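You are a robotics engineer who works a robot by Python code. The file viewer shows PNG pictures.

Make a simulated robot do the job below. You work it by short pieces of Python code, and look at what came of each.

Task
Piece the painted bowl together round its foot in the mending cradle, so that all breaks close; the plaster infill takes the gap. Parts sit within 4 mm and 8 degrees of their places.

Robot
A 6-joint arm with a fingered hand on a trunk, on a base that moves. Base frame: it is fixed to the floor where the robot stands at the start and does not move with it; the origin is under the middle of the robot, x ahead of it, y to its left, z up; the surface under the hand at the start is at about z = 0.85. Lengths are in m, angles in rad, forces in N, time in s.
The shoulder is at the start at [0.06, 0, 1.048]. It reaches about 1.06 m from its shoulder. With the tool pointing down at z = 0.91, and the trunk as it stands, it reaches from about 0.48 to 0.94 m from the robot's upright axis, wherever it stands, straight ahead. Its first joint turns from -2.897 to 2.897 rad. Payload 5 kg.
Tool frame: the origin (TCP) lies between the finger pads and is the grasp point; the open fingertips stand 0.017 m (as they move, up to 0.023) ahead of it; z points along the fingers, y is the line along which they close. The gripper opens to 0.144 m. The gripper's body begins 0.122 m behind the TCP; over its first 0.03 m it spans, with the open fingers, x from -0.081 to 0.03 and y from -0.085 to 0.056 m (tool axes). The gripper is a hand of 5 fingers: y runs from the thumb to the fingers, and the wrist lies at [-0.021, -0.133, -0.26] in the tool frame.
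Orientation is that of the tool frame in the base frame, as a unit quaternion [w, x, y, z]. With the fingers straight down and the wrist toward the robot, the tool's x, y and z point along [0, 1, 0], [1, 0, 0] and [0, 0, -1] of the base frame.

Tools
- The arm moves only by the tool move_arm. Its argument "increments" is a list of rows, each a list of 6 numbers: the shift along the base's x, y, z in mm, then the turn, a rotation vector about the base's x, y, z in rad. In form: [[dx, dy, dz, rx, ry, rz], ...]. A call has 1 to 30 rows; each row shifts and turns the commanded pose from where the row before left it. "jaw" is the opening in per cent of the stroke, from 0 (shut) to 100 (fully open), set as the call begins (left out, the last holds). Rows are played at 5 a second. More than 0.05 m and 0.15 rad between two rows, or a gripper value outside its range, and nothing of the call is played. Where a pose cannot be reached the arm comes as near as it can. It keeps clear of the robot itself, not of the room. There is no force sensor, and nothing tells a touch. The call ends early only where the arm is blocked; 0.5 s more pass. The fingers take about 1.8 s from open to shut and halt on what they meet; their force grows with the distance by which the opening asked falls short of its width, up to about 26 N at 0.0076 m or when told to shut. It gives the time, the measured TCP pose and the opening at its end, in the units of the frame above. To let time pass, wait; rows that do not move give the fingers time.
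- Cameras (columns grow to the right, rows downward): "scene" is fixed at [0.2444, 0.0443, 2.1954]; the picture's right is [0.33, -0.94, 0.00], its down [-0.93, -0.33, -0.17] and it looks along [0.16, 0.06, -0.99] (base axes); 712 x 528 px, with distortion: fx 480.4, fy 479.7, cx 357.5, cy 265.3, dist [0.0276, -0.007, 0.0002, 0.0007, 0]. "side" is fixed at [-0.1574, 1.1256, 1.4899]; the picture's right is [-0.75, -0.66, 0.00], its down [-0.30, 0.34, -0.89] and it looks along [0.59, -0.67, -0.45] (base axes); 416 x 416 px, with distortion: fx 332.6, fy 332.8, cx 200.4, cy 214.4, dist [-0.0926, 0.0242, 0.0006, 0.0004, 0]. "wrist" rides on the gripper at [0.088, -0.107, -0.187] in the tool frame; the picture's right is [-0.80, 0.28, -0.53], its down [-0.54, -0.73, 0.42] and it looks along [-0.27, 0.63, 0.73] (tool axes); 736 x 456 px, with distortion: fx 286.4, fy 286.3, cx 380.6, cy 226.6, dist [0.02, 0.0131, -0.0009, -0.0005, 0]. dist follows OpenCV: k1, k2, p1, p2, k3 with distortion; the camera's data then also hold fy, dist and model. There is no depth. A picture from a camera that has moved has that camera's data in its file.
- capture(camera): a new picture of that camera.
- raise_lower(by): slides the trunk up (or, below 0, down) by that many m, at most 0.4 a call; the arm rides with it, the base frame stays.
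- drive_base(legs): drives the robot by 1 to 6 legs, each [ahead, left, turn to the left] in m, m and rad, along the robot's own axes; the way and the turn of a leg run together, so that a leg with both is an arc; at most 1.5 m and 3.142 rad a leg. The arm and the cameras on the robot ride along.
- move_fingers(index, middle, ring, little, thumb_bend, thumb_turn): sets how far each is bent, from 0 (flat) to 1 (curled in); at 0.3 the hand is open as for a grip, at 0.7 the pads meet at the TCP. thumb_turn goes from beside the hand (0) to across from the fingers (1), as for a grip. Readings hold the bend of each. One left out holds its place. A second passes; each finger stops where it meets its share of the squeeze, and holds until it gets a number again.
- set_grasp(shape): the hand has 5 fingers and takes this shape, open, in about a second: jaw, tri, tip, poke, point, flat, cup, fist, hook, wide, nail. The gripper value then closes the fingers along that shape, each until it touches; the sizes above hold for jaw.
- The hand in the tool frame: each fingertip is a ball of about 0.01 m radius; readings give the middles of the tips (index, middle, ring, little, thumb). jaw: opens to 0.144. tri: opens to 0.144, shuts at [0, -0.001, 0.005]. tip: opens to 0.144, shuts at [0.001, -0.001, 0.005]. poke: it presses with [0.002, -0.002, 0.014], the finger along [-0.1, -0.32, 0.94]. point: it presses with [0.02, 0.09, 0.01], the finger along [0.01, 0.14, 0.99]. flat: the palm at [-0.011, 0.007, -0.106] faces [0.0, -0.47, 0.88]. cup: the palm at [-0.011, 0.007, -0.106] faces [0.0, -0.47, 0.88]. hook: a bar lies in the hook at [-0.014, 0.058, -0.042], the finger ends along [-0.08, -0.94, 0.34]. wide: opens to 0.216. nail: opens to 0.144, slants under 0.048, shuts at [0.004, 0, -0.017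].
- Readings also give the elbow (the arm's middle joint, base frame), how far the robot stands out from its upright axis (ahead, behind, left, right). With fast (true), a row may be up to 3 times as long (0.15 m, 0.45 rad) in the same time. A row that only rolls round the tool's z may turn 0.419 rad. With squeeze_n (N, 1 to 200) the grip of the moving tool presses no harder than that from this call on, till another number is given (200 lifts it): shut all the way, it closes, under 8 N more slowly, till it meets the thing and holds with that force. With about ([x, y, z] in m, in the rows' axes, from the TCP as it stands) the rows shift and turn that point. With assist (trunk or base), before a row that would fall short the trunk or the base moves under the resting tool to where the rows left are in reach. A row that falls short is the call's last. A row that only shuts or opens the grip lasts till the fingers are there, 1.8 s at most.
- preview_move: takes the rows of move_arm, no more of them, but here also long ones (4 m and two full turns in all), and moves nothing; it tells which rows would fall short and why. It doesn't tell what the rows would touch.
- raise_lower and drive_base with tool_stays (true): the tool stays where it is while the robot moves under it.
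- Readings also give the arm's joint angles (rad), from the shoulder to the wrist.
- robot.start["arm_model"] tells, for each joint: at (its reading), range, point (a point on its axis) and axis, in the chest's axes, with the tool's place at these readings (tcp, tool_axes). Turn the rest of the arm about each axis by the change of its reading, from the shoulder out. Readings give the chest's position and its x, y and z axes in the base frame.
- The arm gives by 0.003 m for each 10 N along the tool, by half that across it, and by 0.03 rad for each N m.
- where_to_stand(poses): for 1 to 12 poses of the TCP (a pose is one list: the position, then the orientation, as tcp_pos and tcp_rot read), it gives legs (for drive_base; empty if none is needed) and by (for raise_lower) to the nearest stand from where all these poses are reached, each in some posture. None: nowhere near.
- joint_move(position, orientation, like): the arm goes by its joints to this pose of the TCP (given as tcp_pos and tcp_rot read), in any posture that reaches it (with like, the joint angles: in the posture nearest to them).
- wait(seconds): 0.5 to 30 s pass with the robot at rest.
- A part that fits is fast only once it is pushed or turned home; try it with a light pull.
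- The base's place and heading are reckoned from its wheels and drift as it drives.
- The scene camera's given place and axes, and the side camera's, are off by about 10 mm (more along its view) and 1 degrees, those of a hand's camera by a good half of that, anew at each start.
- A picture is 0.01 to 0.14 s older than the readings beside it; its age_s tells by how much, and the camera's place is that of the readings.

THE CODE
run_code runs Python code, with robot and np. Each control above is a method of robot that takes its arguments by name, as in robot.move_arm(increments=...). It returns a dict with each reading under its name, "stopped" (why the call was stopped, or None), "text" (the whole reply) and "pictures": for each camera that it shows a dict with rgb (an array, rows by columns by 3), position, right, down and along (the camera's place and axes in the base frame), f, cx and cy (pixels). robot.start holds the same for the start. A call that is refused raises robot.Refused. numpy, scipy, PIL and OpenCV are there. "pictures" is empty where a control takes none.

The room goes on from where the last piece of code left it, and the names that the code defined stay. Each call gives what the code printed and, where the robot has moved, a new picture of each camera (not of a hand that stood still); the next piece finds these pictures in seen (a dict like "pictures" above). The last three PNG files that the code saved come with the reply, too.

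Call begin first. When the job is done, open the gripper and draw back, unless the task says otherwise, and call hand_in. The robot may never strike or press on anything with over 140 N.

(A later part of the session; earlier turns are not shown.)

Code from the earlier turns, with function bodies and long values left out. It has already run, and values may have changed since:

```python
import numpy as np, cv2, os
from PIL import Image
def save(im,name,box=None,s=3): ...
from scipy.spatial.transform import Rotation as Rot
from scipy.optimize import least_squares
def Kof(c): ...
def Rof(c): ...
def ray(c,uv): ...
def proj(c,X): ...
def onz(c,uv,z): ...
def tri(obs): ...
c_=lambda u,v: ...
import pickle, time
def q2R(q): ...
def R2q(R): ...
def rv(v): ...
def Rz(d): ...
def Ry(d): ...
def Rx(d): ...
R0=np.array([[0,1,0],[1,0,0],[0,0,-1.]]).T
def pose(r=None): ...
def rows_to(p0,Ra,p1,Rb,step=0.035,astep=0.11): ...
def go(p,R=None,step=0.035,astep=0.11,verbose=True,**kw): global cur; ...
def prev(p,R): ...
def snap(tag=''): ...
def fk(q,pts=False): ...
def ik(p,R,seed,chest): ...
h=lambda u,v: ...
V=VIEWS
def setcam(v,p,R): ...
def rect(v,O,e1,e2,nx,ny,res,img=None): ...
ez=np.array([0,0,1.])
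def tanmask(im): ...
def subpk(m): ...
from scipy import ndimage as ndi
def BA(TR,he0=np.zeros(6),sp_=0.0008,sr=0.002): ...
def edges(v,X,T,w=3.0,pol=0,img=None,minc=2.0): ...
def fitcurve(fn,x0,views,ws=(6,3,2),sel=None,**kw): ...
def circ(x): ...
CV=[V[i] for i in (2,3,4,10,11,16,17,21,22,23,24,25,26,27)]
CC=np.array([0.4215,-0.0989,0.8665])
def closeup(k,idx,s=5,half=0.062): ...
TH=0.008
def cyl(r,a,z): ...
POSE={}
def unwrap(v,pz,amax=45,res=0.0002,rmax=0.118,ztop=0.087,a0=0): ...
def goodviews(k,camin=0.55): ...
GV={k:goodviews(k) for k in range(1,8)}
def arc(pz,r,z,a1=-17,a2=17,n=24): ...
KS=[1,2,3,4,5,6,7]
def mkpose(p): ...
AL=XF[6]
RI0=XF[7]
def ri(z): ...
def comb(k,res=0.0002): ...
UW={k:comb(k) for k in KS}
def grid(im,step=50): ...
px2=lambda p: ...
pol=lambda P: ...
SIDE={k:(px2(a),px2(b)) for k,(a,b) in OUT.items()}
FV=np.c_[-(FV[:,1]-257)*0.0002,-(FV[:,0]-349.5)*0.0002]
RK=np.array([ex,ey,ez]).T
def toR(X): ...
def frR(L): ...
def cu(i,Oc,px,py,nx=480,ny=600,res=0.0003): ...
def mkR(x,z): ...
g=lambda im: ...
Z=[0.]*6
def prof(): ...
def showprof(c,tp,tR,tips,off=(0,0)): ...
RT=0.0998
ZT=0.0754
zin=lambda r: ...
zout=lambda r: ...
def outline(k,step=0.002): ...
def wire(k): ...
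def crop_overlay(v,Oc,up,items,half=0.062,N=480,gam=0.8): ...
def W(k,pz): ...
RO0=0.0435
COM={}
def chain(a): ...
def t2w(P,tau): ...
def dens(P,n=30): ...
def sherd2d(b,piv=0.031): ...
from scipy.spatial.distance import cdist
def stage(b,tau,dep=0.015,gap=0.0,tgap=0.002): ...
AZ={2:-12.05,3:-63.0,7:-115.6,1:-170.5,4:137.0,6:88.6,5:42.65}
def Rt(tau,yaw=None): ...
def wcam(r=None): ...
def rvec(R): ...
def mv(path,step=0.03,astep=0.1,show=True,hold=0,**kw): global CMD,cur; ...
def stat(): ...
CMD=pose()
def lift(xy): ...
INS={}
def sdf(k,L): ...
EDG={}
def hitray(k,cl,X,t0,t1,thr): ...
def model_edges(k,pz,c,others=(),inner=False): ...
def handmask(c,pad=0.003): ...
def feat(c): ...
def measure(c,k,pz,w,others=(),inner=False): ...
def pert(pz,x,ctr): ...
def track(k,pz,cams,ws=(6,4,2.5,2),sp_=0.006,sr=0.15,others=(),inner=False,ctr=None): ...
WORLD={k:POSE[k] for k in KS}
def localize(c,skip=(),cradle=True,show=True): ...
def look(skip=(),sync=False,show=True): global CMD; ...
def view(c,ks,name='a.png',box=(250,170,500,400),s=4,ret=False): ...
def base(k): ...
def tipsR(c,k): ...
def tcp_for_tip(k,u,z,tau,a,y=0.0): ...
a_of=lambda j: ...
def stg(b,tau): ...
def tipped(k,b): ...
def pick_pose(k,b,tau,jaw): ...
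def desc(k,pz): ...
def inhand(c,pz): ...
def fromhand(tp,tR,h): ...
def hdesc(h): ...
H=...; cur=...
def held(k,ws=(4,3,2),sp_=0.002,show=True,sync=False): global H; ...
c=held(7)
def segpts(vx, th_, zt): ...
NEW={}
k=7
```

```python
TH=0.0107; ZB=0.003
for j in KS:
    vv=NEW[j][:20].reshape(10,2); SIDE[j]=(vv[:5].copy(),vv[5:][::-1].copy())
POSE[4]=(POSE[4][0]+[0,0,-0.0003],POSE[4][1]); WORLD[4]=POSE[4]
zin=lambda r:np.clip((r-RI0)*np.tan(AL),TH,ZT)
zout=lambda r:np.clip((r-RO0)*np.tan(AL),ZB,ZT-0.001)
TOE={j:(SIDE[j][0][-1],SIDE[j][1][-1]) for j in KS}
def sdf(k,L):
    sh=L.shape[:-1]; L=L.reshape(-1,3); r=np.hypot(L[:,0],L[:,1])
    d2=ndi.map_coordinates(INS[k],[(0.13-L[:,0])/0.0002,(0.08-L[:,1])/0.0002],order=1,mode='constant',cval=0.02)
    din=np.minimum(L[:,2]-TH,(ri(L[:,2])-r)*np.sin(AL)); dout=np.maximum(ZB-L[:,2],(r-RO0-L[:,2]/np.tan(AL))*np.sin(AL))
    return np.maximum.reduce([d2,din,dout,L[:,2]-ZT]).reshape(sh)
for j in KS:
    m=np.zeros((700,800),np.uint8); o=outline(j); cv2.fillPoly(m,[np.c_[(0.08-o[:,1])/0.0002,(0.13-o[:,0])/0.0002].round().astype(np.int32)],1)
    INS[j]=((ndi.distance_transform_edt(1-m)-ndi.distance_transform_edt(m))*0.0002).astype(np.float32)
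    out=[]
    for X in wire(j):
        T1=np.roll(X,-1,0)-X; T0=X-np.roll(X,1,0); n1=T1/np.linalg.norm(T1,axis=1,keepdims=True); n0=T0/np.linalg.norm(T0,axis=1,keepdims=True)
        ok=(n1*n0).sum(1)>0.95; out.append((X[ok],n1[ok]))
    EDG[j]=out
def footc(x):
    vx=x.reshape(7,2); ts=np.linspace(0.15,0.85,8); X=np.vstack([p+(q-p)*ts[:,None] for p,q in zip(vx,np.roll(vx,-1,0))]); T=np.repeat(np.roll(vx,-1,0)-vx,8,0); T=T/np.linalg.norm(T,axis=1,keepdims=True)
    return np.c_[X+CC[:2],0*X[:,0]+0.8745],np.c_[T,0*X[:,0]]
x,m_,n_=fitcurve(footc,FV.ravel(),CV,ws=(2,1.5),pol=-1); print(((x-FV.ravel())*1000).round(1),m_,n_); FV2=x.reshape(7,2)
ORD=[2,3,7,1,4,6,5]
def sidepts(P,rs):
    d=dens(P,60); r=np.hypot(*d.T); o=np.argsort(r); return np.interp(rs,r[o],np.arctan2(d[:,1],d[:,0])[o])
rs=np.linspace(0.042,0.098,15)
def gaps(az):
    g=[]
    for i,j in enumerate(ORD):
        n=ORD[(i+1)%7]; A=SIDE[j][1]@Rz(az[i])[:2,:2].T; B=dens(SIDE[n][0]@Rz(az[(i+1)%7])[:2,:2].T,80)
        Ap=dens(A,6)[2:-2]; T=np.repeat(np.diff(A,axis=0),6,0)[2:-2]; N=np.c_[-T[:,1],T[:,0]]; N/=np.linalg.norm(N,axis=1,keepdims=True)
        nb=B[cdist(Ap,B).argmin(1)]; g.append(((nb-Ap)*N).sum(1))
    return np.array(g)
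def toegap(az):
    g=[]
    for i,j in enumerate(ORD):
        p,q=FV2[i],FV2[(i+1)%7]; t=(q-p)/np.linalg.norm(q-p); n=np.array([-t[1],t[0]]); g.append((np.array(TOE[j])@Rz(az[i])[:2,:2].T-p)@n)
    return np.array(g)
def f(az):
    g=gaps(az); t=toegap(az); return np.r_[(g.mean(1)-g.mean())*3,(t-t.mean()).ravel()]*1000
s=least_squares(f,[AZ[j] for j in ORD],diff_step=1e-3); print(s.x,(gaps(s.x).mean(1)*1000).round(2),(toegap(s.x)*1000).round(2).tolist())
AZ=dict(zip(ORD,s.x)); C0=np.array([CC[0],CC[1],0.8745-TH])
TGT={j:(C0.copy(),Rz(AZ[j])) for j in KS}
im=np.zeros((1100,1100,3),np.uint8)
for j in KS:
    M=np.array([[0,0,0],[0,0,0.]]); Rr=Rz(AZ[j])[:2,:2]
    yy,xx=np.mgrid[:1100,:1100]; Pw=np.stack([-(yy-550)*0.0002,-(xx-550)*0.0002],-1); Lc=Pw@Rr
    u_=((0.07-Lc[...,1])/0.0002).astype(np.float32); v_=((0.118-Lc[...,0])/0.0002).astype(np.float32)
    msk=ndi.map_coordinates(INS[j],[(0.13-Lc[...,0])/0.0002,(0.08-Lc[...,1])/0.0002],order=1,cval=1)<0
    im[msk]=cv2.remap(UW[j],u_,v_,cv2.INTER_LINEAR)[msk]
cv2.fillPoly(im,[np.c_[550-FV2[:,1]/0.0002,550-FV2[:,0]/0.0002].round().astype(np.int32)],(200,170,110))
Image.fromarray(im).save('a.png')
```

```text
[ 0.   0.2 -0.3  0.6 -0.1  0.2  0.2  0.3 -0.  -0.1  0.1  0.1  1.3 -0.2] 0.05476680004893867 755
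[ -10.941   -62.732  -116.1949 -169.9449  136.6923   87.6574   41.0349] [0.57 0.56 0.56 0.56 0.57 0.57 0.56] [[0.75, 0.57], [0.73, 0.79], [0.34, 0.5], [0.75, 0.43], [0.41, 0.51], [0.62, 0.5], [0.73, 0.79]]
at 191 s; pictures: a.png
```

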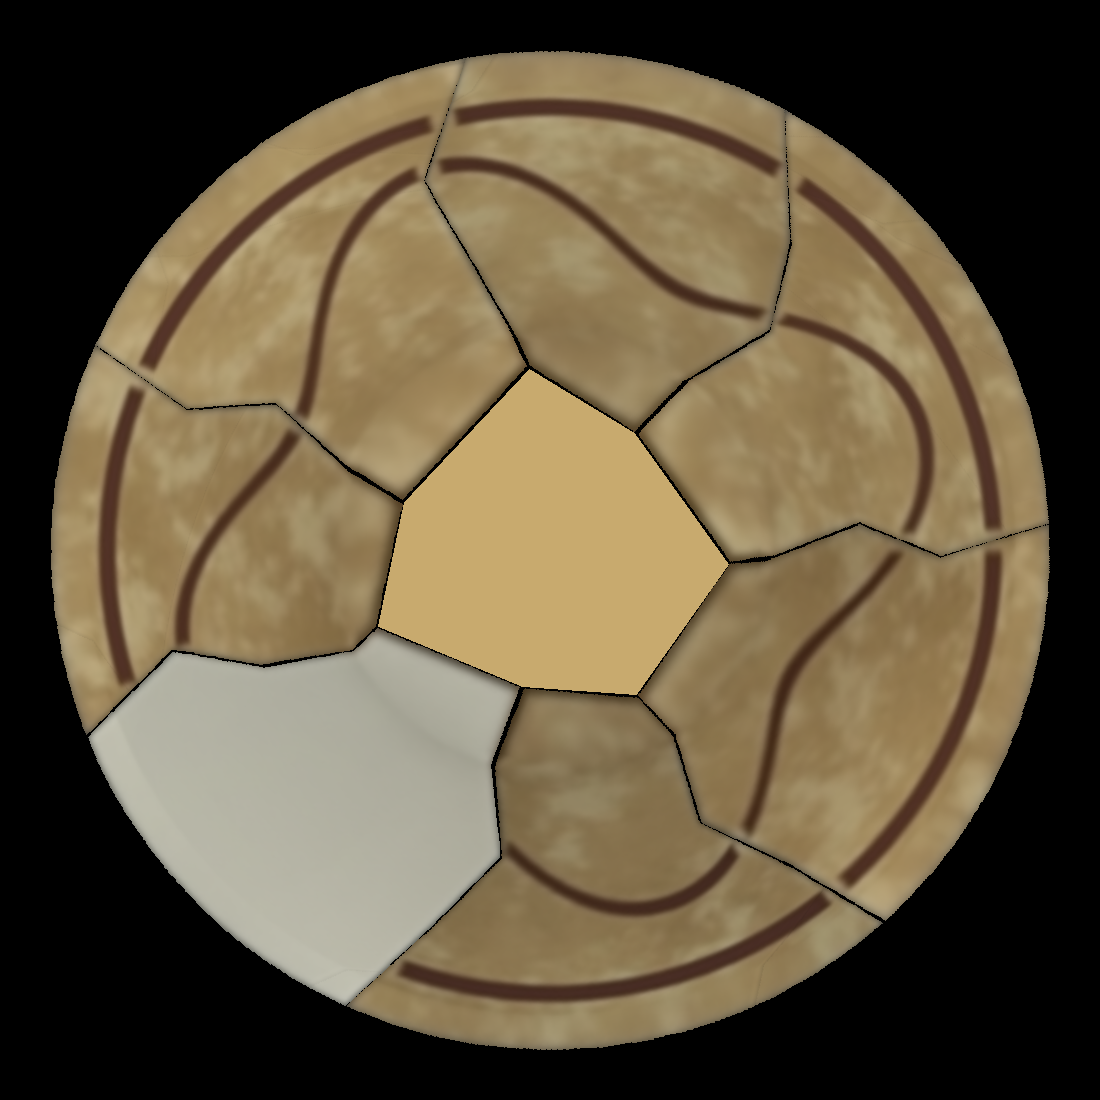

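```python
FOOTX,FOOTT=footc(FV2.ravel())
STAT=[circ([CC[0],CC[1],0.8745,0.0158])+(-1,8,1.0),circ([CC[0],CC[1],0.8745,0.0121])+(1,8,1.0),(FOOTX,FOOTT,-1,15,1.0),circ([0.4214,-0.0989,0.8664,0.0467])+(1,2,0.5),circ([0.4215,-0.0989,0.9072,0.078])+(-1,3,0.5)]
STAT[0]=(STAT[0][0][::2],STAT[0][1][::2])+STAT[0][2:]; STAT[1]=(STAT[1][0][::2],STAT[1][1][::2])+STAT[1][2:]
def occl(c,X,margin=0.002,ex_=()):
    ok=np.ones(len(X),bool)
    for j,pj in WORLD.items():
        if j not in ex_ and np.linalg.norm(pj[0]-CC)<0.13: ok&=~hitray(j,(c['position']-pj[0])@pj[1],(X-pj[0])@pj[1],-0.2,-0.0005,margin)
    return ok
def localize(c,skip=(),cradle=True,show=True):
    p0=c['position'].copy(); Ra=Rof(c); x=np.zeros(6); tc=c['tp'].copy(); tR=c['tR']
    for w in (3,2):
        D=[]
        for k,pz in WORLD.items():
            if k in skip or k==4 or k in PLACED: continue
            cw=pz[0]+pz[1]@COM[k]
            if np.linalg.norm(cw-p0)>0.5 or (cw-p0)@c['along']<0.1: continue
            D+=[(X@pz[1].T+pz[0],p,n,wt*0.7) for X,p,n,wt in measure(c,k,pz,w,[(j,WORLD[j]) for j in skip if j in WORLD]) if wt==1.0]
        if np.linalg.norm(p0[:2]-CC[:2])<0.2:
            for X,T,pol_,mc,wt in STAT:
                p,n,ok=edges(c,X,T,min(w,2.5),pol_,minc=mc); ok&=occl(c,X)
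                if ok.any(): D.append((X[ok],p[ok],n[ok],wt))
        if not D: return
        def f(x):
            setcam(c,tc+rv(x[3:])@(p0-tc)+x[:3],rv(x[3:])@Ra); return np.concatenate([((proj(c,X)-p)*n).sum(1)*wt/0.4 for X,p,n,wt in D]+[x[:3]/0.0008,x[3:]/0.0015])
        s=least_squares(f,x,loss='soft_l1',x_scale=1e-3); x=s.x; f(x)
    c['tp']=tc+x[:3]; c['tR']=rv(x[3:])@tR
    if show: print('  loc n',len(s.fun)-6,'med %.2f'%(np.median(np.abs(s.fun[:-6]))*0.4),'corr',(x[:3]*1000).round(1),'| tcp-cmd',((c['tp']-CMD[0])*1000).round(1),np.degrees(rvec(c['tR']@CMD[1].T)).round(2))
PLACED=[]
def track(k,pz,cams,ws=(6,4,2.5,2),sp_=0.006,sr=0.15,others=(),inner=False,ctr=None,extra=None,show=True):
    ctr=COM[k] if ctr is None else ctr; x=np.zeros(6)
    for w in ws:
        cur_=pert(pz,x,ctr); D=[(c,)+d for c in cams for d in measure(c,k,cur_,w,others,inner)]
        def f(x):
            q=pert(pz,x,ctr); return np.concatenate([((proj(c,X@q[1].T+q[0])-p)*n).sum(1)*wt/0.4 for c,X,p,n,wt in D]+[x[:3]/sp_,x[3:]/sr]+([np.repeat(extra(q),10)] if extra else []))
        s=least_squares(f,x,loss='cauchy',f_scale=max(1.0,w/2),x_scale=[1e-3]*3+[0.02]*3); x=s.x
    sdv=np.sqrt(np.diag(np.linalg.inv(s.jac.T@s.jac))); N=sum(len(d[1]) for d in D)
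    if show: print('  track',k,'n',N,'med px %.2f'%(np.median(np.abs(s.fun[:N]))*0.4),'moved',(x[:3]*1000).round(1),np.degrees(x[3:]).round(1),'sd',(sdv[:3]*1000).round(2),np.degrees(sdv[3:]).round(2))
    return pert(pz,x,ctr)
def pinchc(c):
    m=c['tips'][[0,4]].mean(0)@c['tR'].T+c['tp']
    def f(q):
        L=(m-q[0])@q[1]; return np.array([((np.hypot(L[0],L[1])-ri(L[2]))*np.sin(AL)-0.003)/0.0012])
    return f
def held(k,ws=(4,3,2),sp_=0.004,show=True,sync=False):
    global H,CMD
    c=wcam(); c['hm']=handmask(c); WORLD[k]=fromhand(c['tp'],c['tR'],H); localize(c,skip=(k,),show=show)
    if sync: CMD=(c['tp'].copy(),c['tR'].copy())
    pz=track(k,fromhand(c['tp'],c['tR'],H),[c],ws=ws,sp_=sp_,extra=pinchc(c),show=show); WORLD[k]=pz; H=inhand(c,pz)
    if show: hdesc(H)
    return c
def tcp_for_part(pz,h): R=pz[1]@h[1].T; return pz[0]-R@h[0],R
def terr(k,pz,show=True):
    p0,Ra=TGT[k]; f=lambda L:((pz[0]+pz[1]@L-p0)@Ra-L)*1000
    toe=np.r_[(TOE[k][0]+TOE[k][1])/2,TH]; rim=np.array([RT,0,ZT]); w=np.degrees(rvec(Ra.T@pz[1]))
    if show: print('  vs place %d (radial,tangential,up): toe'%k,f(toe).round(1),'com',f(COM[k]).round(1),'rim',f(rim).round(1),'rot',w.round(1))
    return f(COM[k]),w
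def above(k,dz,dr=0,dt=0): return (TGT[k][0]+TGT[k][1]@[dr,dt,dz],TGT[k][1])
c=held(7); c=held(7)
pT,RT_=tcp_for_part(above(7,0.06),H); print(pT,np.degrees(Rot.from_matrix(RT_@R0.T).as_euler('ZYX')))
mid=(np.array([0.43,-0.30,1.0]),Rt(35,-55))
print(prev(*mid)[:100])
mv([(CMD[0]+ez*0.03,CMD[1]),mid,(pT,RT_)],step=0.015,astep=0.07); c=held(7,sync=True); terr(7,WORLD[7])
view(c,[(7,WORLD[7])])
```

```text
loc n 321 med 0.11 corr [-0.1  0.8 -1.4] | tcp-cmd [-1.   1.2 -0.5] [-0.08 -0.    0.29]
  track 7 n 197 med px 0.11 moved [0.9 1.3 4.4] [ 0.9 -0.6 -0.5] sd [0.18 0.24 0.83] [0.24 0.14 0.15]
  in hand: TCP in part [94.1 -4.9 70. ] rot vs nominal (tool axes) [ 2.3 -4.9 -3. ]
  loc n 321 med 0.11 corr [-0.1  0.8 -1.4] | tcp-cmd [-1.   1.2 -0.4] [-0.08 -0.    0.29]
  track 7 n 196 med px 0.10 moved [0.  0.1 0.1] [ 0. -0. -0.] sd [0.17 0.23 0.77] [0.24 0.14 0.14]
  in hand: TCP in part [94.1 -4.9 69.8] rot vs nominal (tool axes) [ 2.2 -4.8 -3. ]
[ 0.3756 -0.1811  0.9936] [-120.0133   34.8417    2.5889]
every row is in reach
fingertips at the last pose, as now bent (base frame): [[0.434, -0.304, 0.988]
t 198 err mm [-0.8  0.7 -0.9] deg [0.1 0.2 0.4] w 0.0003 q [0.236, -0.157, 0.0, 2.121, -0.438, 1.367, 1.517]
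  loc n 629 med 0.09 corr [0.2 1.2 0.8] | tcp-cmd [-0.4  2.  -0.7] [0.05 0.25 0.34]
  track 7 n 195 med px 0.10 moved [ 0.7 -0.6  0.9] [ 1.2  1.2 -2.3] sd [0.14 0.2  0.68] [0.17 0.24 0.14]
  in hand: TCP in part [93.7 -5.5 69.1] rot vs nominal (tool axes) [ 2.7 -4.8 -0.3]
  vs place 7 (radial,tangential,up): toe [-1.6 -0.3 60.5] com [-1.3 -0.6 60.1] rim [-1.  -0.6 59.8] rot [-1.8  0.5 -1.9]
at 198 s; pictures: scene, wrist, side, a.png
```

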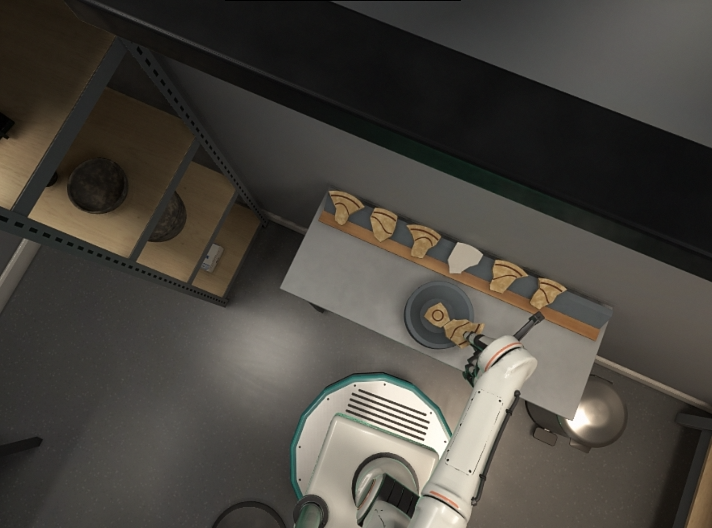

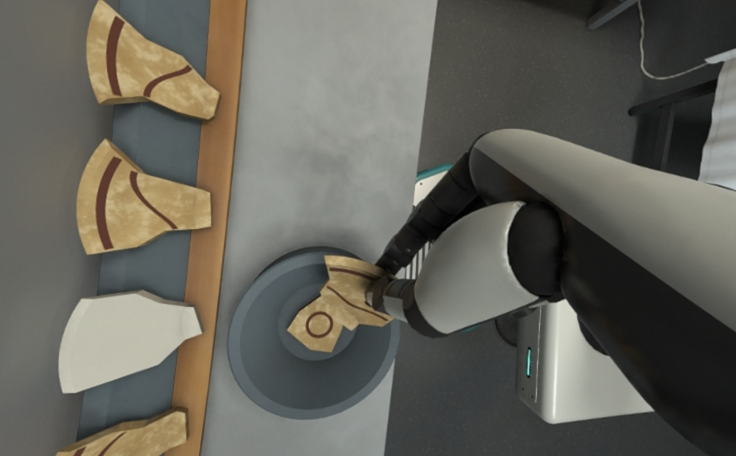

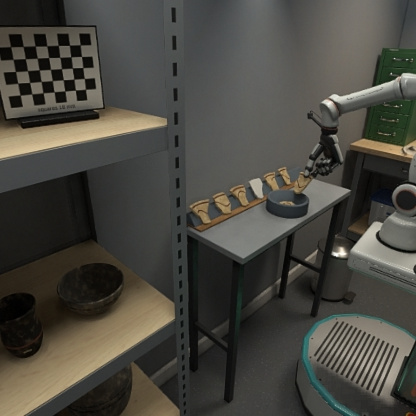

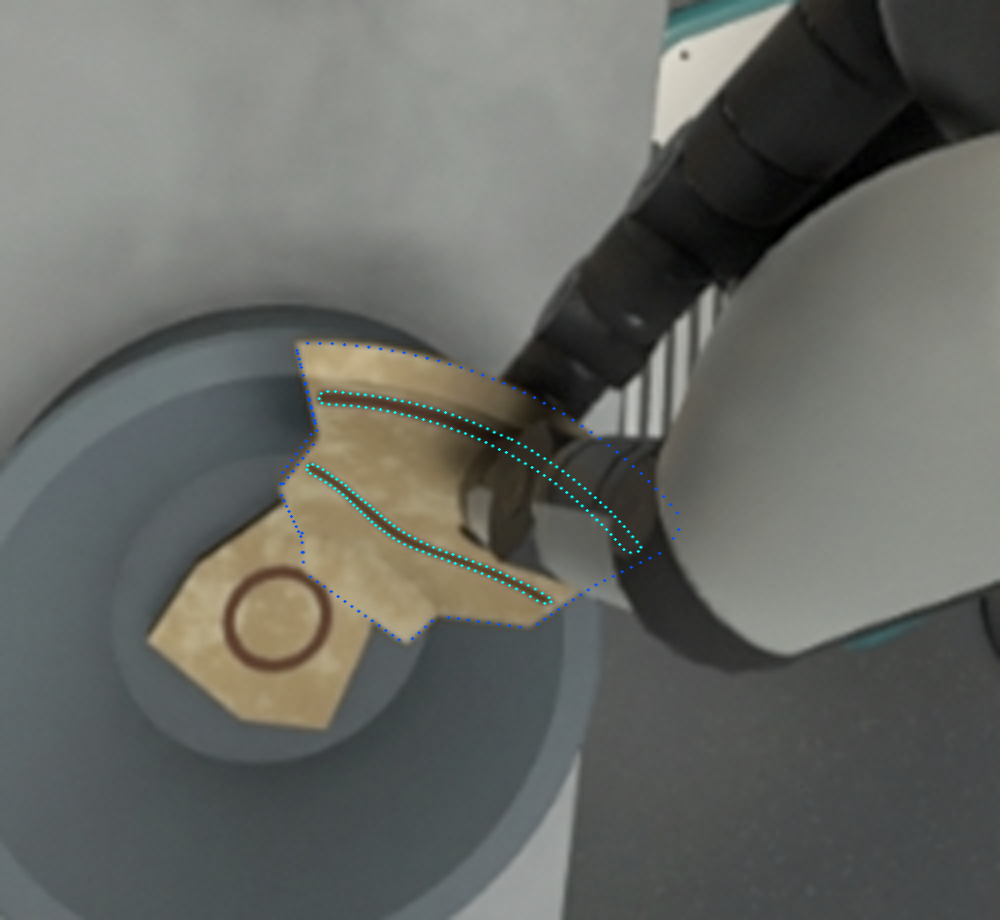

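```python
def servo(k,dz,dr=0,dt=0,step=0.006,show=False,hold=1):
    mv([tcp_for_part(above(k,dz,dr,dt),H)],step=step,astep=0.03,show=False,hold=hold); c=held(k,sync=True,show=show); terr(k,WORLD[k]); return c
c=servo(7,0.025,0.001,show=True); c=servo(7,0.012,0.001,show=True); c=servo(7,0.005,0.0008,step=0.003,show=True)
view(c,[(7,WORLD[7])])
```

```text
loc n 607 med 0.10 corr [ 0.9 -0.6 -0.3] | tcp-cmd [-0.  -0.8 -0.3] [ 0.26  0.2  -0.1 ]
  track 7 n 208 med px 0.10 moved [-0.1  0.1 -0.1] [0.1 0.1 0. ] sd [0.11 0.18 0.66] [0.15 0.2  0.13]
  in hand: TCP in part [93.7 -5.5 69.2] rot vs nominal (tool axes) [ 2.7 -4.9 -0.2]
  vs place 7 (radial,tangential,up): toe [ 1.6 -0.  24.8] com [ 1.7  0.2 24.7] rim [ 1.8  0.4 24.6] rot [-0.4  0.2 -0.1]
  loc n 595 med 0.10 corr [ 1.2 -0.3 -0.2] | tcp-cmd [-1.  -0.1  0.2] [-0.03 -0.32 -0.07]
  track 7 n 200 med px 0.10 moved [-0.1  0.2 -0.4] [-0.7 -0.2  0.5] sd [0.11 0.18 0.69] [0.15 0.2  0.14]
  in hand: TCP in part [94.  -5.3 69.5] rot vs nominal (tool axes) [ 2.2 -4.8 -0.9]
  vs place 7 (radial,tangential,up): toe [ 1.6 -0.6 11.5] com [ 1.4 -0.8 11.8] rim [ 1.2 -1.  12. ] rot [ 0.8 -0.4  0.4]
  loc n 585 med 0.10 corr [ 0.9 -0.8  0.4] | tcp-cmd [0.6 0.1 0.4] [ 0.02 -0.15  0.51]
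  track 7 n 194 med px 0.11 moved [ 0.  -0.   0.1] [-0.  -0.1 -0. ] sd [0.12 0.19 0.69] [0.15 0.21 0.14]
  in hand: TCP in part [94.  -5.3 69.4] rot vs nominal (tool axes) [ 2.3 -4.8 -1. ]
  vs place 7 (radial,tangential,up): toe [0.3 0.1 5.6] com [0.4 0.3 5.6] rim [0.4 0.5 5.5] rot [0.2 0.1 0.5]
at 202 s; pictures: scene, wrist, side, a.png
```

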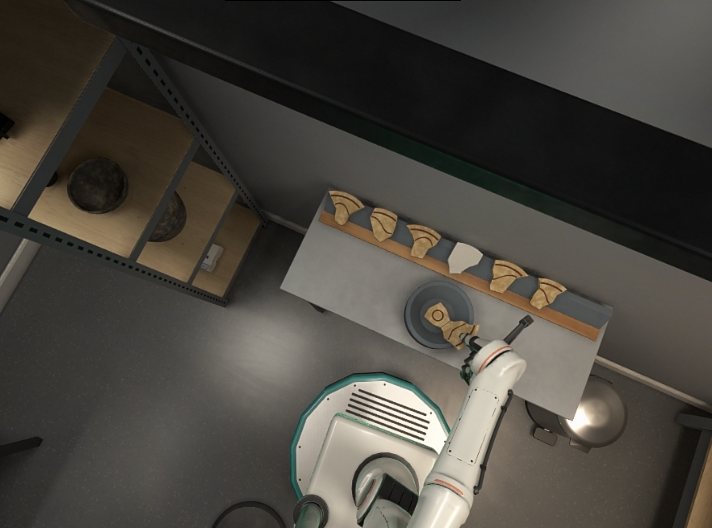

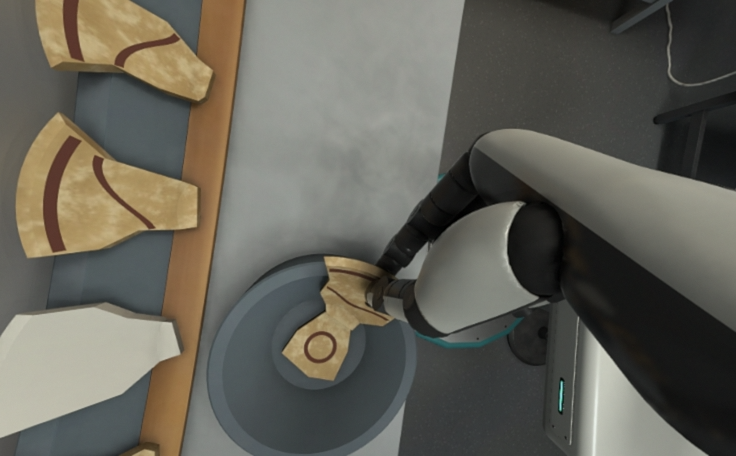

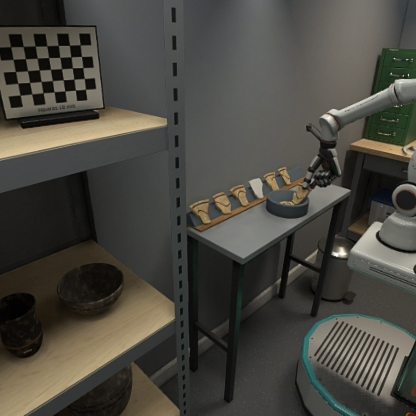

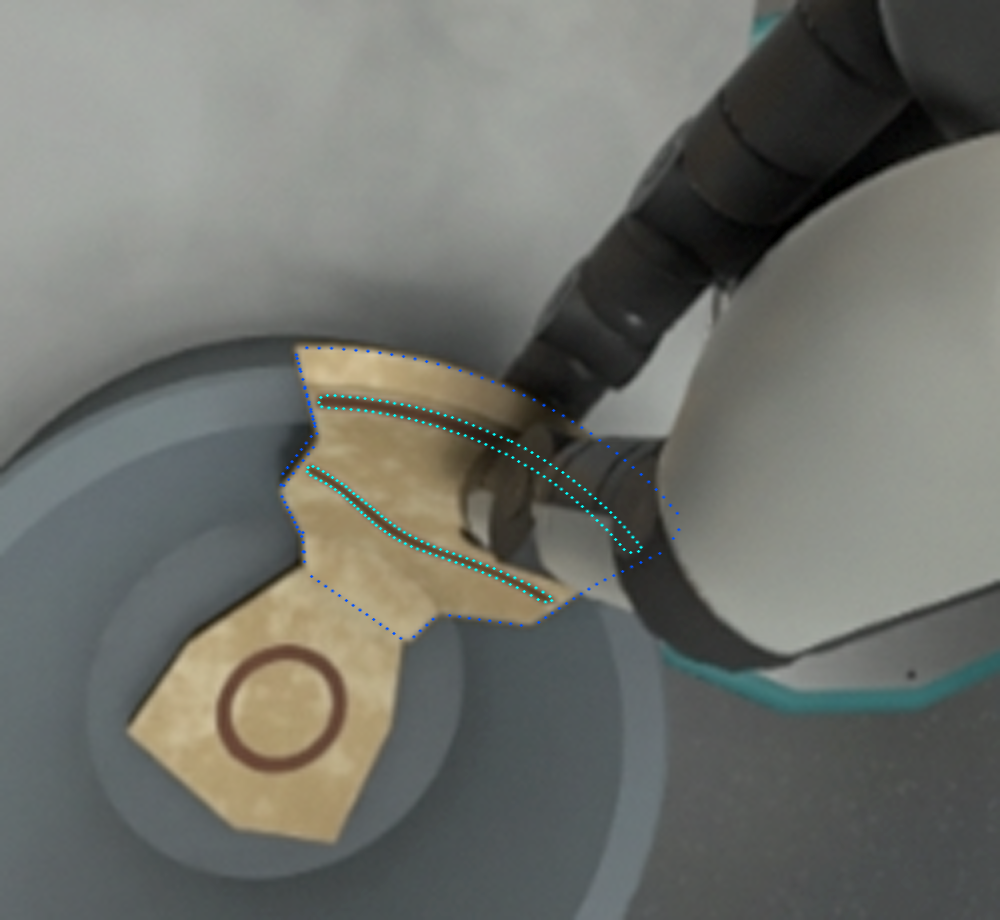

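```python
c=servo(7,0.002,0.0005,step=0.002,show=True); c=servo(7,0.0,0.0003,step=0.002,show=True); c=servo(7,-0.001,0.0002,step=0.002,show=True)
view(c,[(7,WORLD[7])]); print(c['tips'][[0,4]])
```

```text
loc n 578 med 0.12 corr [0.2 1.2 0.3] | tcp-cmd [ 0.7 -0.  -0.5] [-0.25  0.33 -0.04]
  track 7 n 207 med px 0.11 moved [-0.   0.1 -0.1] [0.2 0.1 0.1] sd [0.12 0.19 0.69] [0.15 0.21 0.14]
  in hand: TCP in part [94.  -5.3 69.5] rot vs nominal (tool axes) [ 2.4 -4.9 -1. ]
  vs place 7 (radial,tangential,up): toe [0.4 0.3 1.1] com [0.3 0.5 1.2] rim [0.1 0.7 1.4] rot [-0.3 -0.2  0.1]
  loc n 578 med 0.12 corr [1.  0.2 0.4] | tcp-cmd [-0.2 -0.   0.4] [ 0.05 -0.03  0.07]
  track 7 n 209 med px 0.11 moved [0.2 0.1 0.2] [ 0.2 -0.2 -0.1] sd [0.11 0.18 0.67] [0.15 0.2  0.14]
  in hand: TCP in part [94.  -5.3 69.5] rot vs nominal (tool axes) [ 2.7 -4.7 -0.9]
  vs place 7 (radial,tangential,up): toe [ 0.1 -0.   0.8] com [ 0.3 -0.1  0.6] rim [ 0.5 -0.3  0.4] rot [ 0.1  0.4 -0.1]
  loc n 575 med 0.12 corr [0.8 0.2 0.3] | tcp-cmd [-0.1  0.   0.8] [ 0.29 -0.28 -0.04]
  track 7 n 196 med px 0.11 moved [-0.   0.1  0.4] [ 0.3 -0.2  0.1] sd [0.11 0.18 0.65] [0.15 0.21 0.14]
  in hand: TCP in part [93.9 -5.3 69.3] rot vs nominal (tool axes) [ 3.1 -4.7 -1. ]
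  vs place 7 (radial,tangential,up): toe [-0.4 -0.   0.9] com [-0.  -0.1  0.4] rim [ 0.5 -0.2 -0. ] rot [0.2 0.8 0. ]
[[ 0.0016  0.0103  0.006 ]
 [ 0.0012 -0.0137  0.0034]]
at 204 s; pictures: scene, wrist, side, a.png
```

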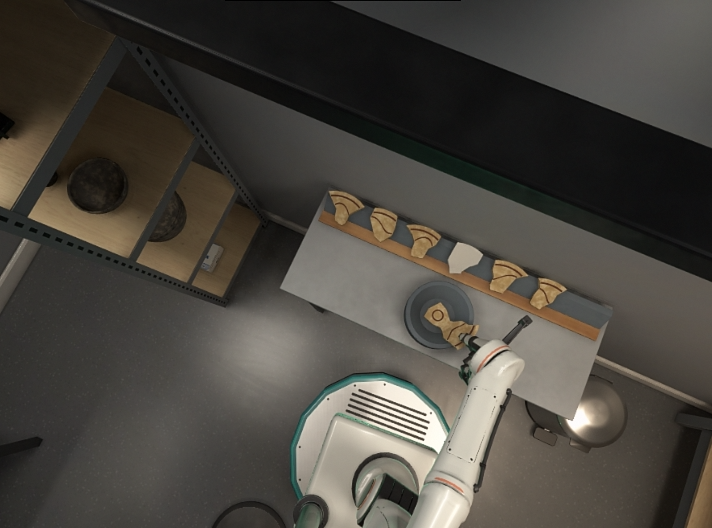

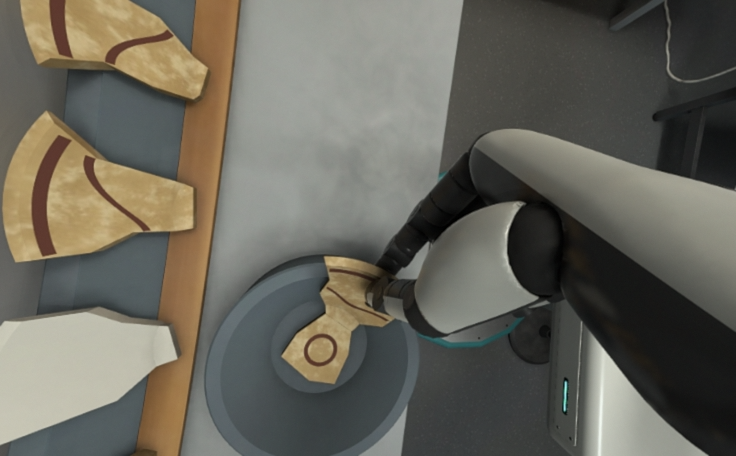

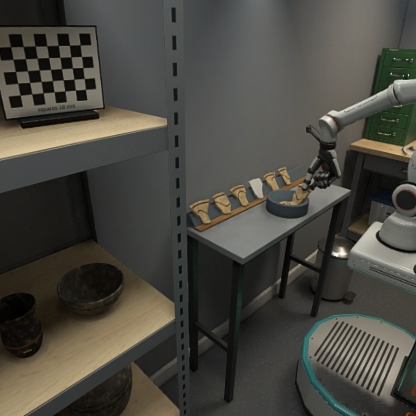

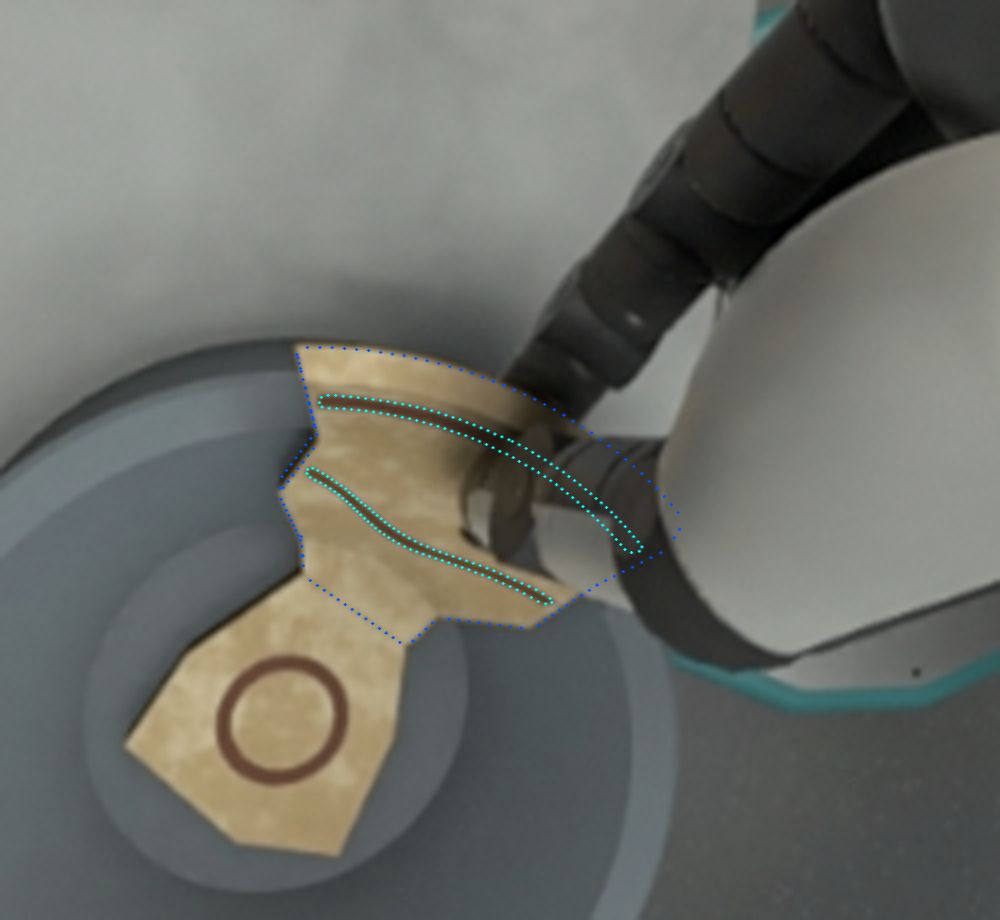

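```python
def release(k,jaw=16):
    global cur
    cur=robot.move_arm(increments=[Z]*7,jaw=jaw); PLACED.append(k) if k not in PLACED else None
    c=look(skip=(k,),show=False); WORLD[k]=track(k,WORLD[k],[c],ws=(3,2),sp_=0.001,others=[(j,WORLD[j]) for j in PLACED if j!=k]); terr(k,WORLD[k]); print(c['tips'][[0,4]].tolist())
    return c
def retreat(k):
    up=TGT[k][1]@np.array([np.cos(AL),0,np.sin(AL)])
    mv([(CMD[0]+up*0.03,CMD[1]),(CMD[0]+up*0.035+ez*0.03,CMD[1])],step=0.006,show=False)
    c=look(skip=(k,)); WORLD[k]=track(k,WORLD[k],[c],ws=(3,2),sp_=0.001,others=[(j,WORLD[j]) for j in PLACED if j!=k]); terr(k,WORLD[k]); return c
c=release(7); c=retreat(7)
view(c,[(7,WORLD[7])])
```

```text
track 7 n 198 med px 0.14 moved [-0.2 -0.6 -0.6] [ 1.1 -0.6 -0.2] sd [0.15 0.33 1.35] [0.24 0.2  0.18]
  vs place 7 (radial,tangential,up): toe [-0.4  0.2  1.2] com [ 0.6  0.  -0.2] rim [ 1.9 -0.2 -1.4] rot [ 0.2  2.1 -0.2]
[[0.0002, 0.0225, 0.0064], [-0.0002, -0.0227, 0.0044]]
  loc n 625 med 0.17 corr [-0.5 -3.1 -0.8] | tcp-cmd [-0.8 -2.5 -2.7] [ 0.44 -0.29  0.29]
  track 7 n 235 med px 0.09 moved [ 0.1 -0.  -0.6] [ 0.2 -0.   0.3] sd [0.13 0.35 1.21] [0.21 0.22 0.15]
  vs place 7 (radial,tangential,up): toe [-0.5  0.1  0.7] com [ 0.6  0.1 -0.8] rim [ 2.  0. -2.] rot [0.2 2.2 0.1]
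at 209 s; pictures: scene, wrist, side, a.png
```

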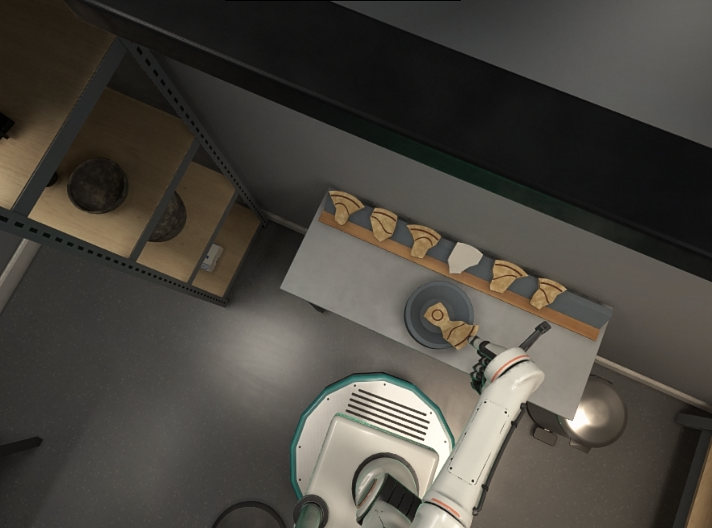

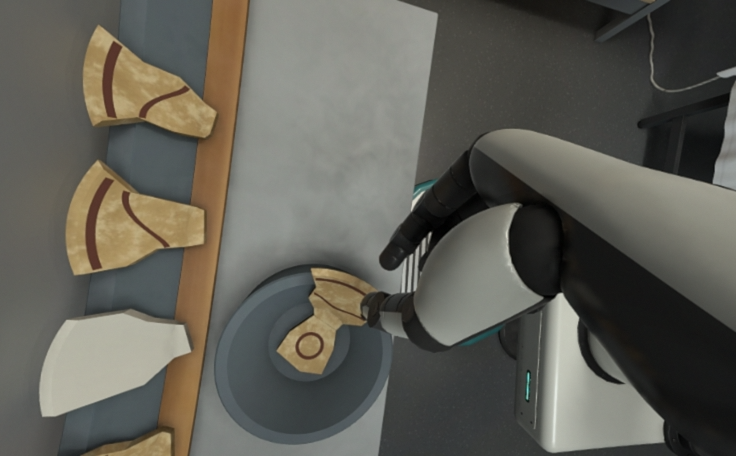

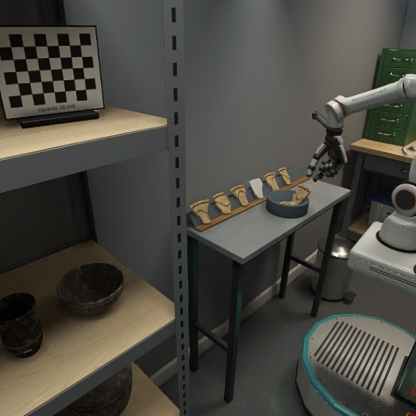

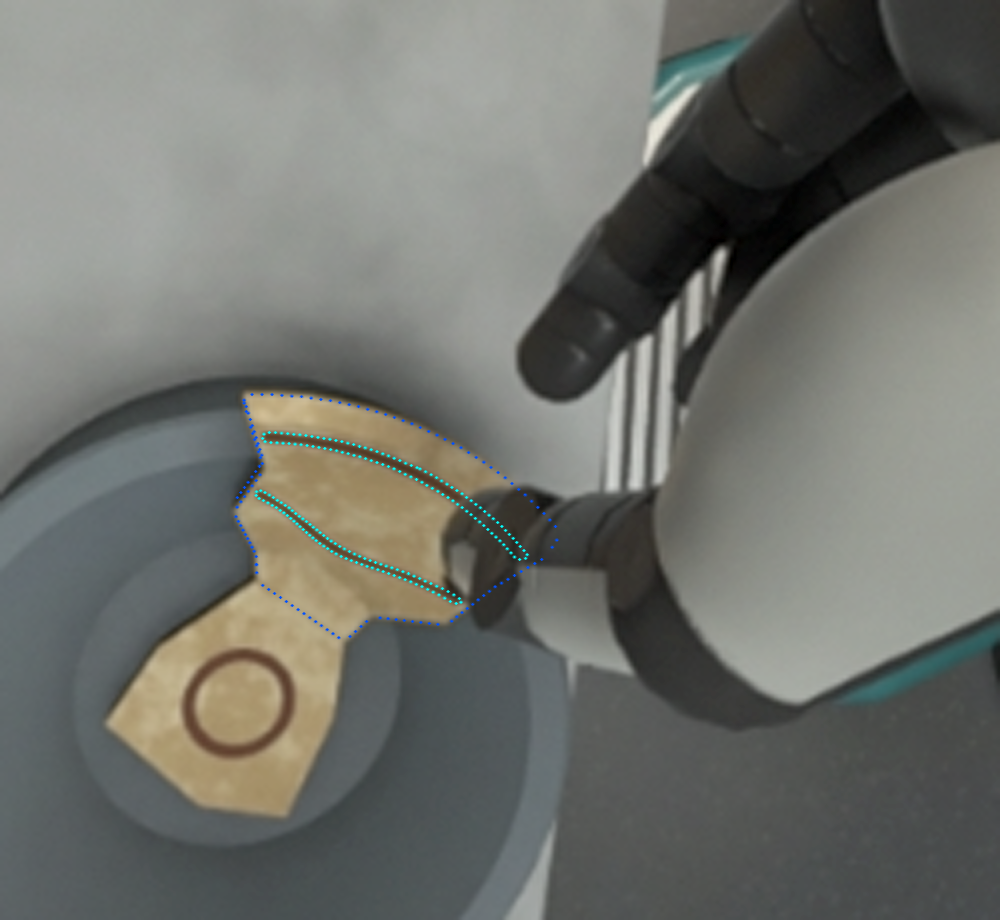

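```python
pickle.dump(dict(POSE=POSE,SIDE=SIDE,FV2=FV2,AZ=AZ,WORLD=WORLD),open('state2.pkl','wb'))
def tipped(k,b):
    L,Rr=[np.r_[p,ZB] for p in TOE[k]]; ax=(L-Rr)/np.linalg.norm(L-Rr); Rl=rv(-ax*np.radians(b)/abs(ax[1]))
    p0,Ra=POSE[k]; return (p0+Ra@(L-Rl@L),Ra@Rl)
def desc(k,pz):
    e=Rot.from_matrix(RK.T@pz[1]).as_euler('ZYX',degrees=True); toe=(np.r_[(TOE[k][0]+TOE[k][1])/2,ZB]@pz[1].T+pz[0]-base(k))@RK; rim=(np.array([RT,0,ZT])@pz[1].T+pz[0]-base(k))@RK
    print('  part yaw,pitch,roll',e.round(1),'toe',(toe*1000).round(1),'rim',(rim*1000).round(1))
def chk(path):
    rows=[]; p0,Ra=CMD
    for p,R in path: rows+=rows_to(p0,Ra,p,R,0.08,0.25); p0,Ra=np.array(p,float),R
    t=robot.preview_move(increments=rows[:30])['text']; ok=t.startswith('every')
    if not ok: print(t[:400])
    return ok
def approach(k,tau=-24,jaw=34):
    global cur
    a=a_of(jaw)
    mv([tcp_for_tip(k,0.085,0.15,tau,a),tcp_for_tip(k,0.106,0.106,tau,a)],jaw=jaw,hold=2,show=False); c=look(sync=True); a=c['tips'][0,1]; print(tipsR(c,k).tolist(),a)
    mv([tcp_for_tip(k,0.1125,0.092,tau,a)],step=0.008,hold=1,show=False); c=look(sync=True); print(tipsR(c,k).tolist())
    return c,a
def insert(k,a,tau=-24,u=0.1105):
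    mv([tcp_for_tip(k,0.113,0.075,tau,a),tcp_for_tip(k,0.1125,0.070,tau,a),tcp_for_tip(k,u,0.0605,tau,a)],step=0.005,hold=1,show=False); c=look(skip=(k,),sync=True); print(tipsR(c,k).tolist())
    WORLD[k]=track(k,WORLD[k],[c],ws=(3,2),sp_=0.001); desc(k,WORLD[k]); return c
k=1
path=[(np.array([0.40,-0.16,1.06]),Rt(35,-70)),(np.array([0.45,0.05,1.06]),Rt(20,-20)),(base(k)+RK@[0.0,0,0.17],Rt(-5))]
if chk(path):
    mv(path); c,a=approach(k); c=insert(k,a); view(c,[(k,WORLD[k])])
```

```text
t 216 err mm [ 1.3 -0.  -1.1] deg [-0.   0.2 -0.3] w 0.0236 q [-0.677, 0.326, 0.0, 1.573, -0.942, 0.929, 0.899]
  loc n 431 med 0.08 corr [ 0.5 -0.3  0.3] | tcp-cmd [ 0.7 -0.8 -2.9] [-0.02  0.21 -0.2 ]
[[106.6, -1.6, 103.0], [41.7, -1.0, 76.2]] 0.0338
  loc n 430 med 0.09 corr [ 0.6  1.  -0.2] | tcp-cmd [-0.1 -0.7  0.8] [ 0.08 -0.25 -0.19]
[[112.4, -1.5, 93.0], [47.7, -0.9, 65.7]]
  loc n 282 med 0.08 corr [ 0.7 -0.1 -0.1] | tcp-cmd [0.5 1.  0.2] [ 0.02 -0.26  0.34]
[[110.8, 0.5, 61.0], [46.1, 0.6, 33.7]]
  track 1 n 162 med px 0.16 moved [-1.   0.5  0.7] [-0.4 -0.3 -0.2] sd [0.51 0.23 0.3 ] [0.44 0.5  0.87]
  part yaw,pitch,roll [ 0.1  0.4 -0.6] toe [28.5  1.5  3.3] rim [99.5  1.3 75.2]
at 221 s; pictures: scene, wrist, side, a.png
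```

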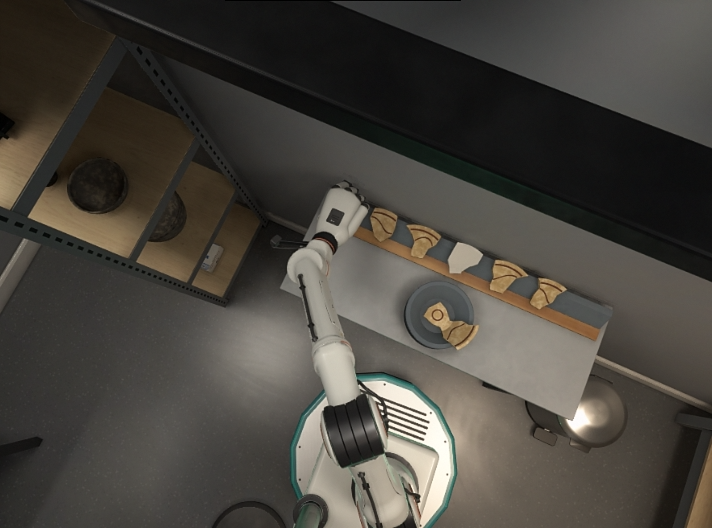

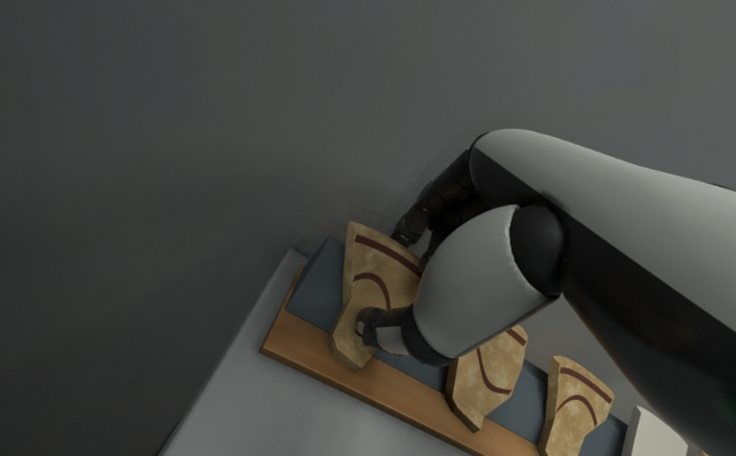

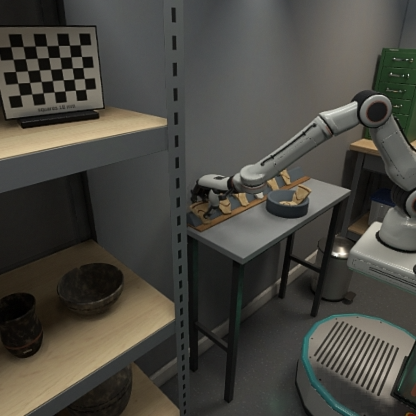

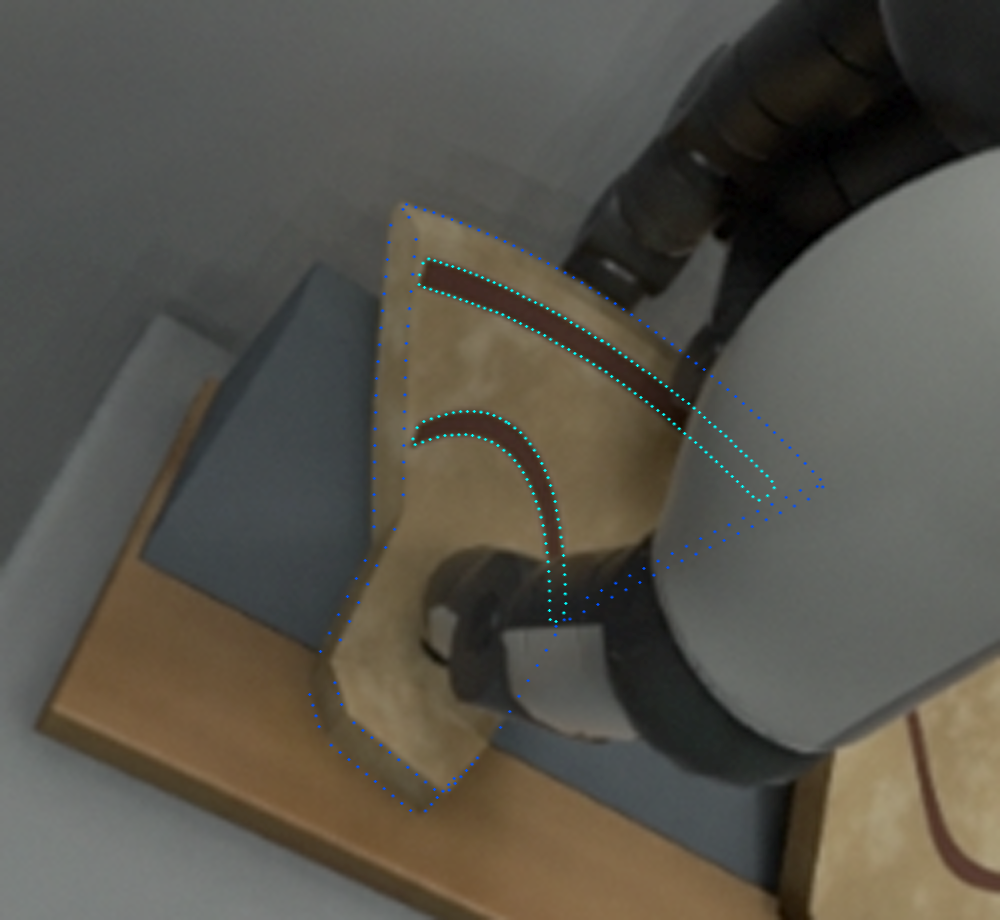

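```python
def boardc(k):
    def f(q): return np.array([(min((np.r_[p,ZB]@q[1].T+q[0])[2] for p in TOE[k])-0.8592)/0.0015])
    return f
def tipsteps(k,steps,verbose=True):
    for b,tau,j,setj in steps:
        kw=dict(jaw=j) if setj else {}
        mv([pick_pose(k,b,tau,j)],step=0.003,astep=0.03,show=False,hold=2 if setj else 0,**kw)
        c=look(skip=(k,),show=False); guess=tipped(k,b+(1.5 if b>6 else 0))
        WORLD[k]=track(k,guess,[c],ws=(6,4,3,2),extra=boardc(k),show=False); print(b,tipsR(c,k).tolist(),cur['gripper_width'],end=' '); desc(k,WORLD[k])
    return c
S1=[(1,-22.5,31,1),(2,-21,28,1),(3,-19.5,25,1),(4,-18,22,1),(6,-16,19,1),(8,-14,16,1)]
S2=[(12,-9,16,0),(16,-4,16,0),(20,0,16,0)]
c=tipsteps(k,S1); view(c,[(k,WORLD[k])])
```

```text
1 [[107.1, -1.4, 59.7], [44.6, -1.2, 35.7]] 0.0456   part yaw,pitch,roll [-0.6  0.3 -0.5] toe [25.7  1.7  3.3] rim [96.6  0.5 75.3]
2 [[106.7, 0.0, 61.1], [46.5, -0.4, 39.9]] 0.0396   part yaw,pitch,roll [ 0.1  1.7 -0.4] toe [23.9  1.   3.3] rim [96.5  0.5 73.6]
3 [[99.0, 0.9, 62.3], [53.6, 0.3, 48.6]] 0.033   part yaw,pitch,roll [-1.8  3.9 -4.2] toe [23.3  0.4  8.1] rim [98.7  2.3 75.4]
4 [[96.8, 2.0, 63.0], [54.8, 1.6, 51.0]] 0.0285   part yaw,pitch,roll [-2.8  2.1 -5.4] toe [24.   0.4  7.4] rim [97.3  2.6 77. ]
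6 [[95.3, 2.8, 64.1], [55.5, 2.8, 54.2]] 0.0242   part yaw,pitch,roll [ 1.6 -2.4 -0.4] toe [21.1  1.9  3.4] rim [88.5  3.2 78.7]
8 [[94.0, 2.8, 67.4], [56.8, 1.7, 59.1]] 0.0198   part yaw,pitch,roll [ 1.  -5.2 -1.2] toe [23.2  1.4  3.3] rim [86.8  3.  81.8]
at 228 s; pictures: scene, wrist, side, a.png
```

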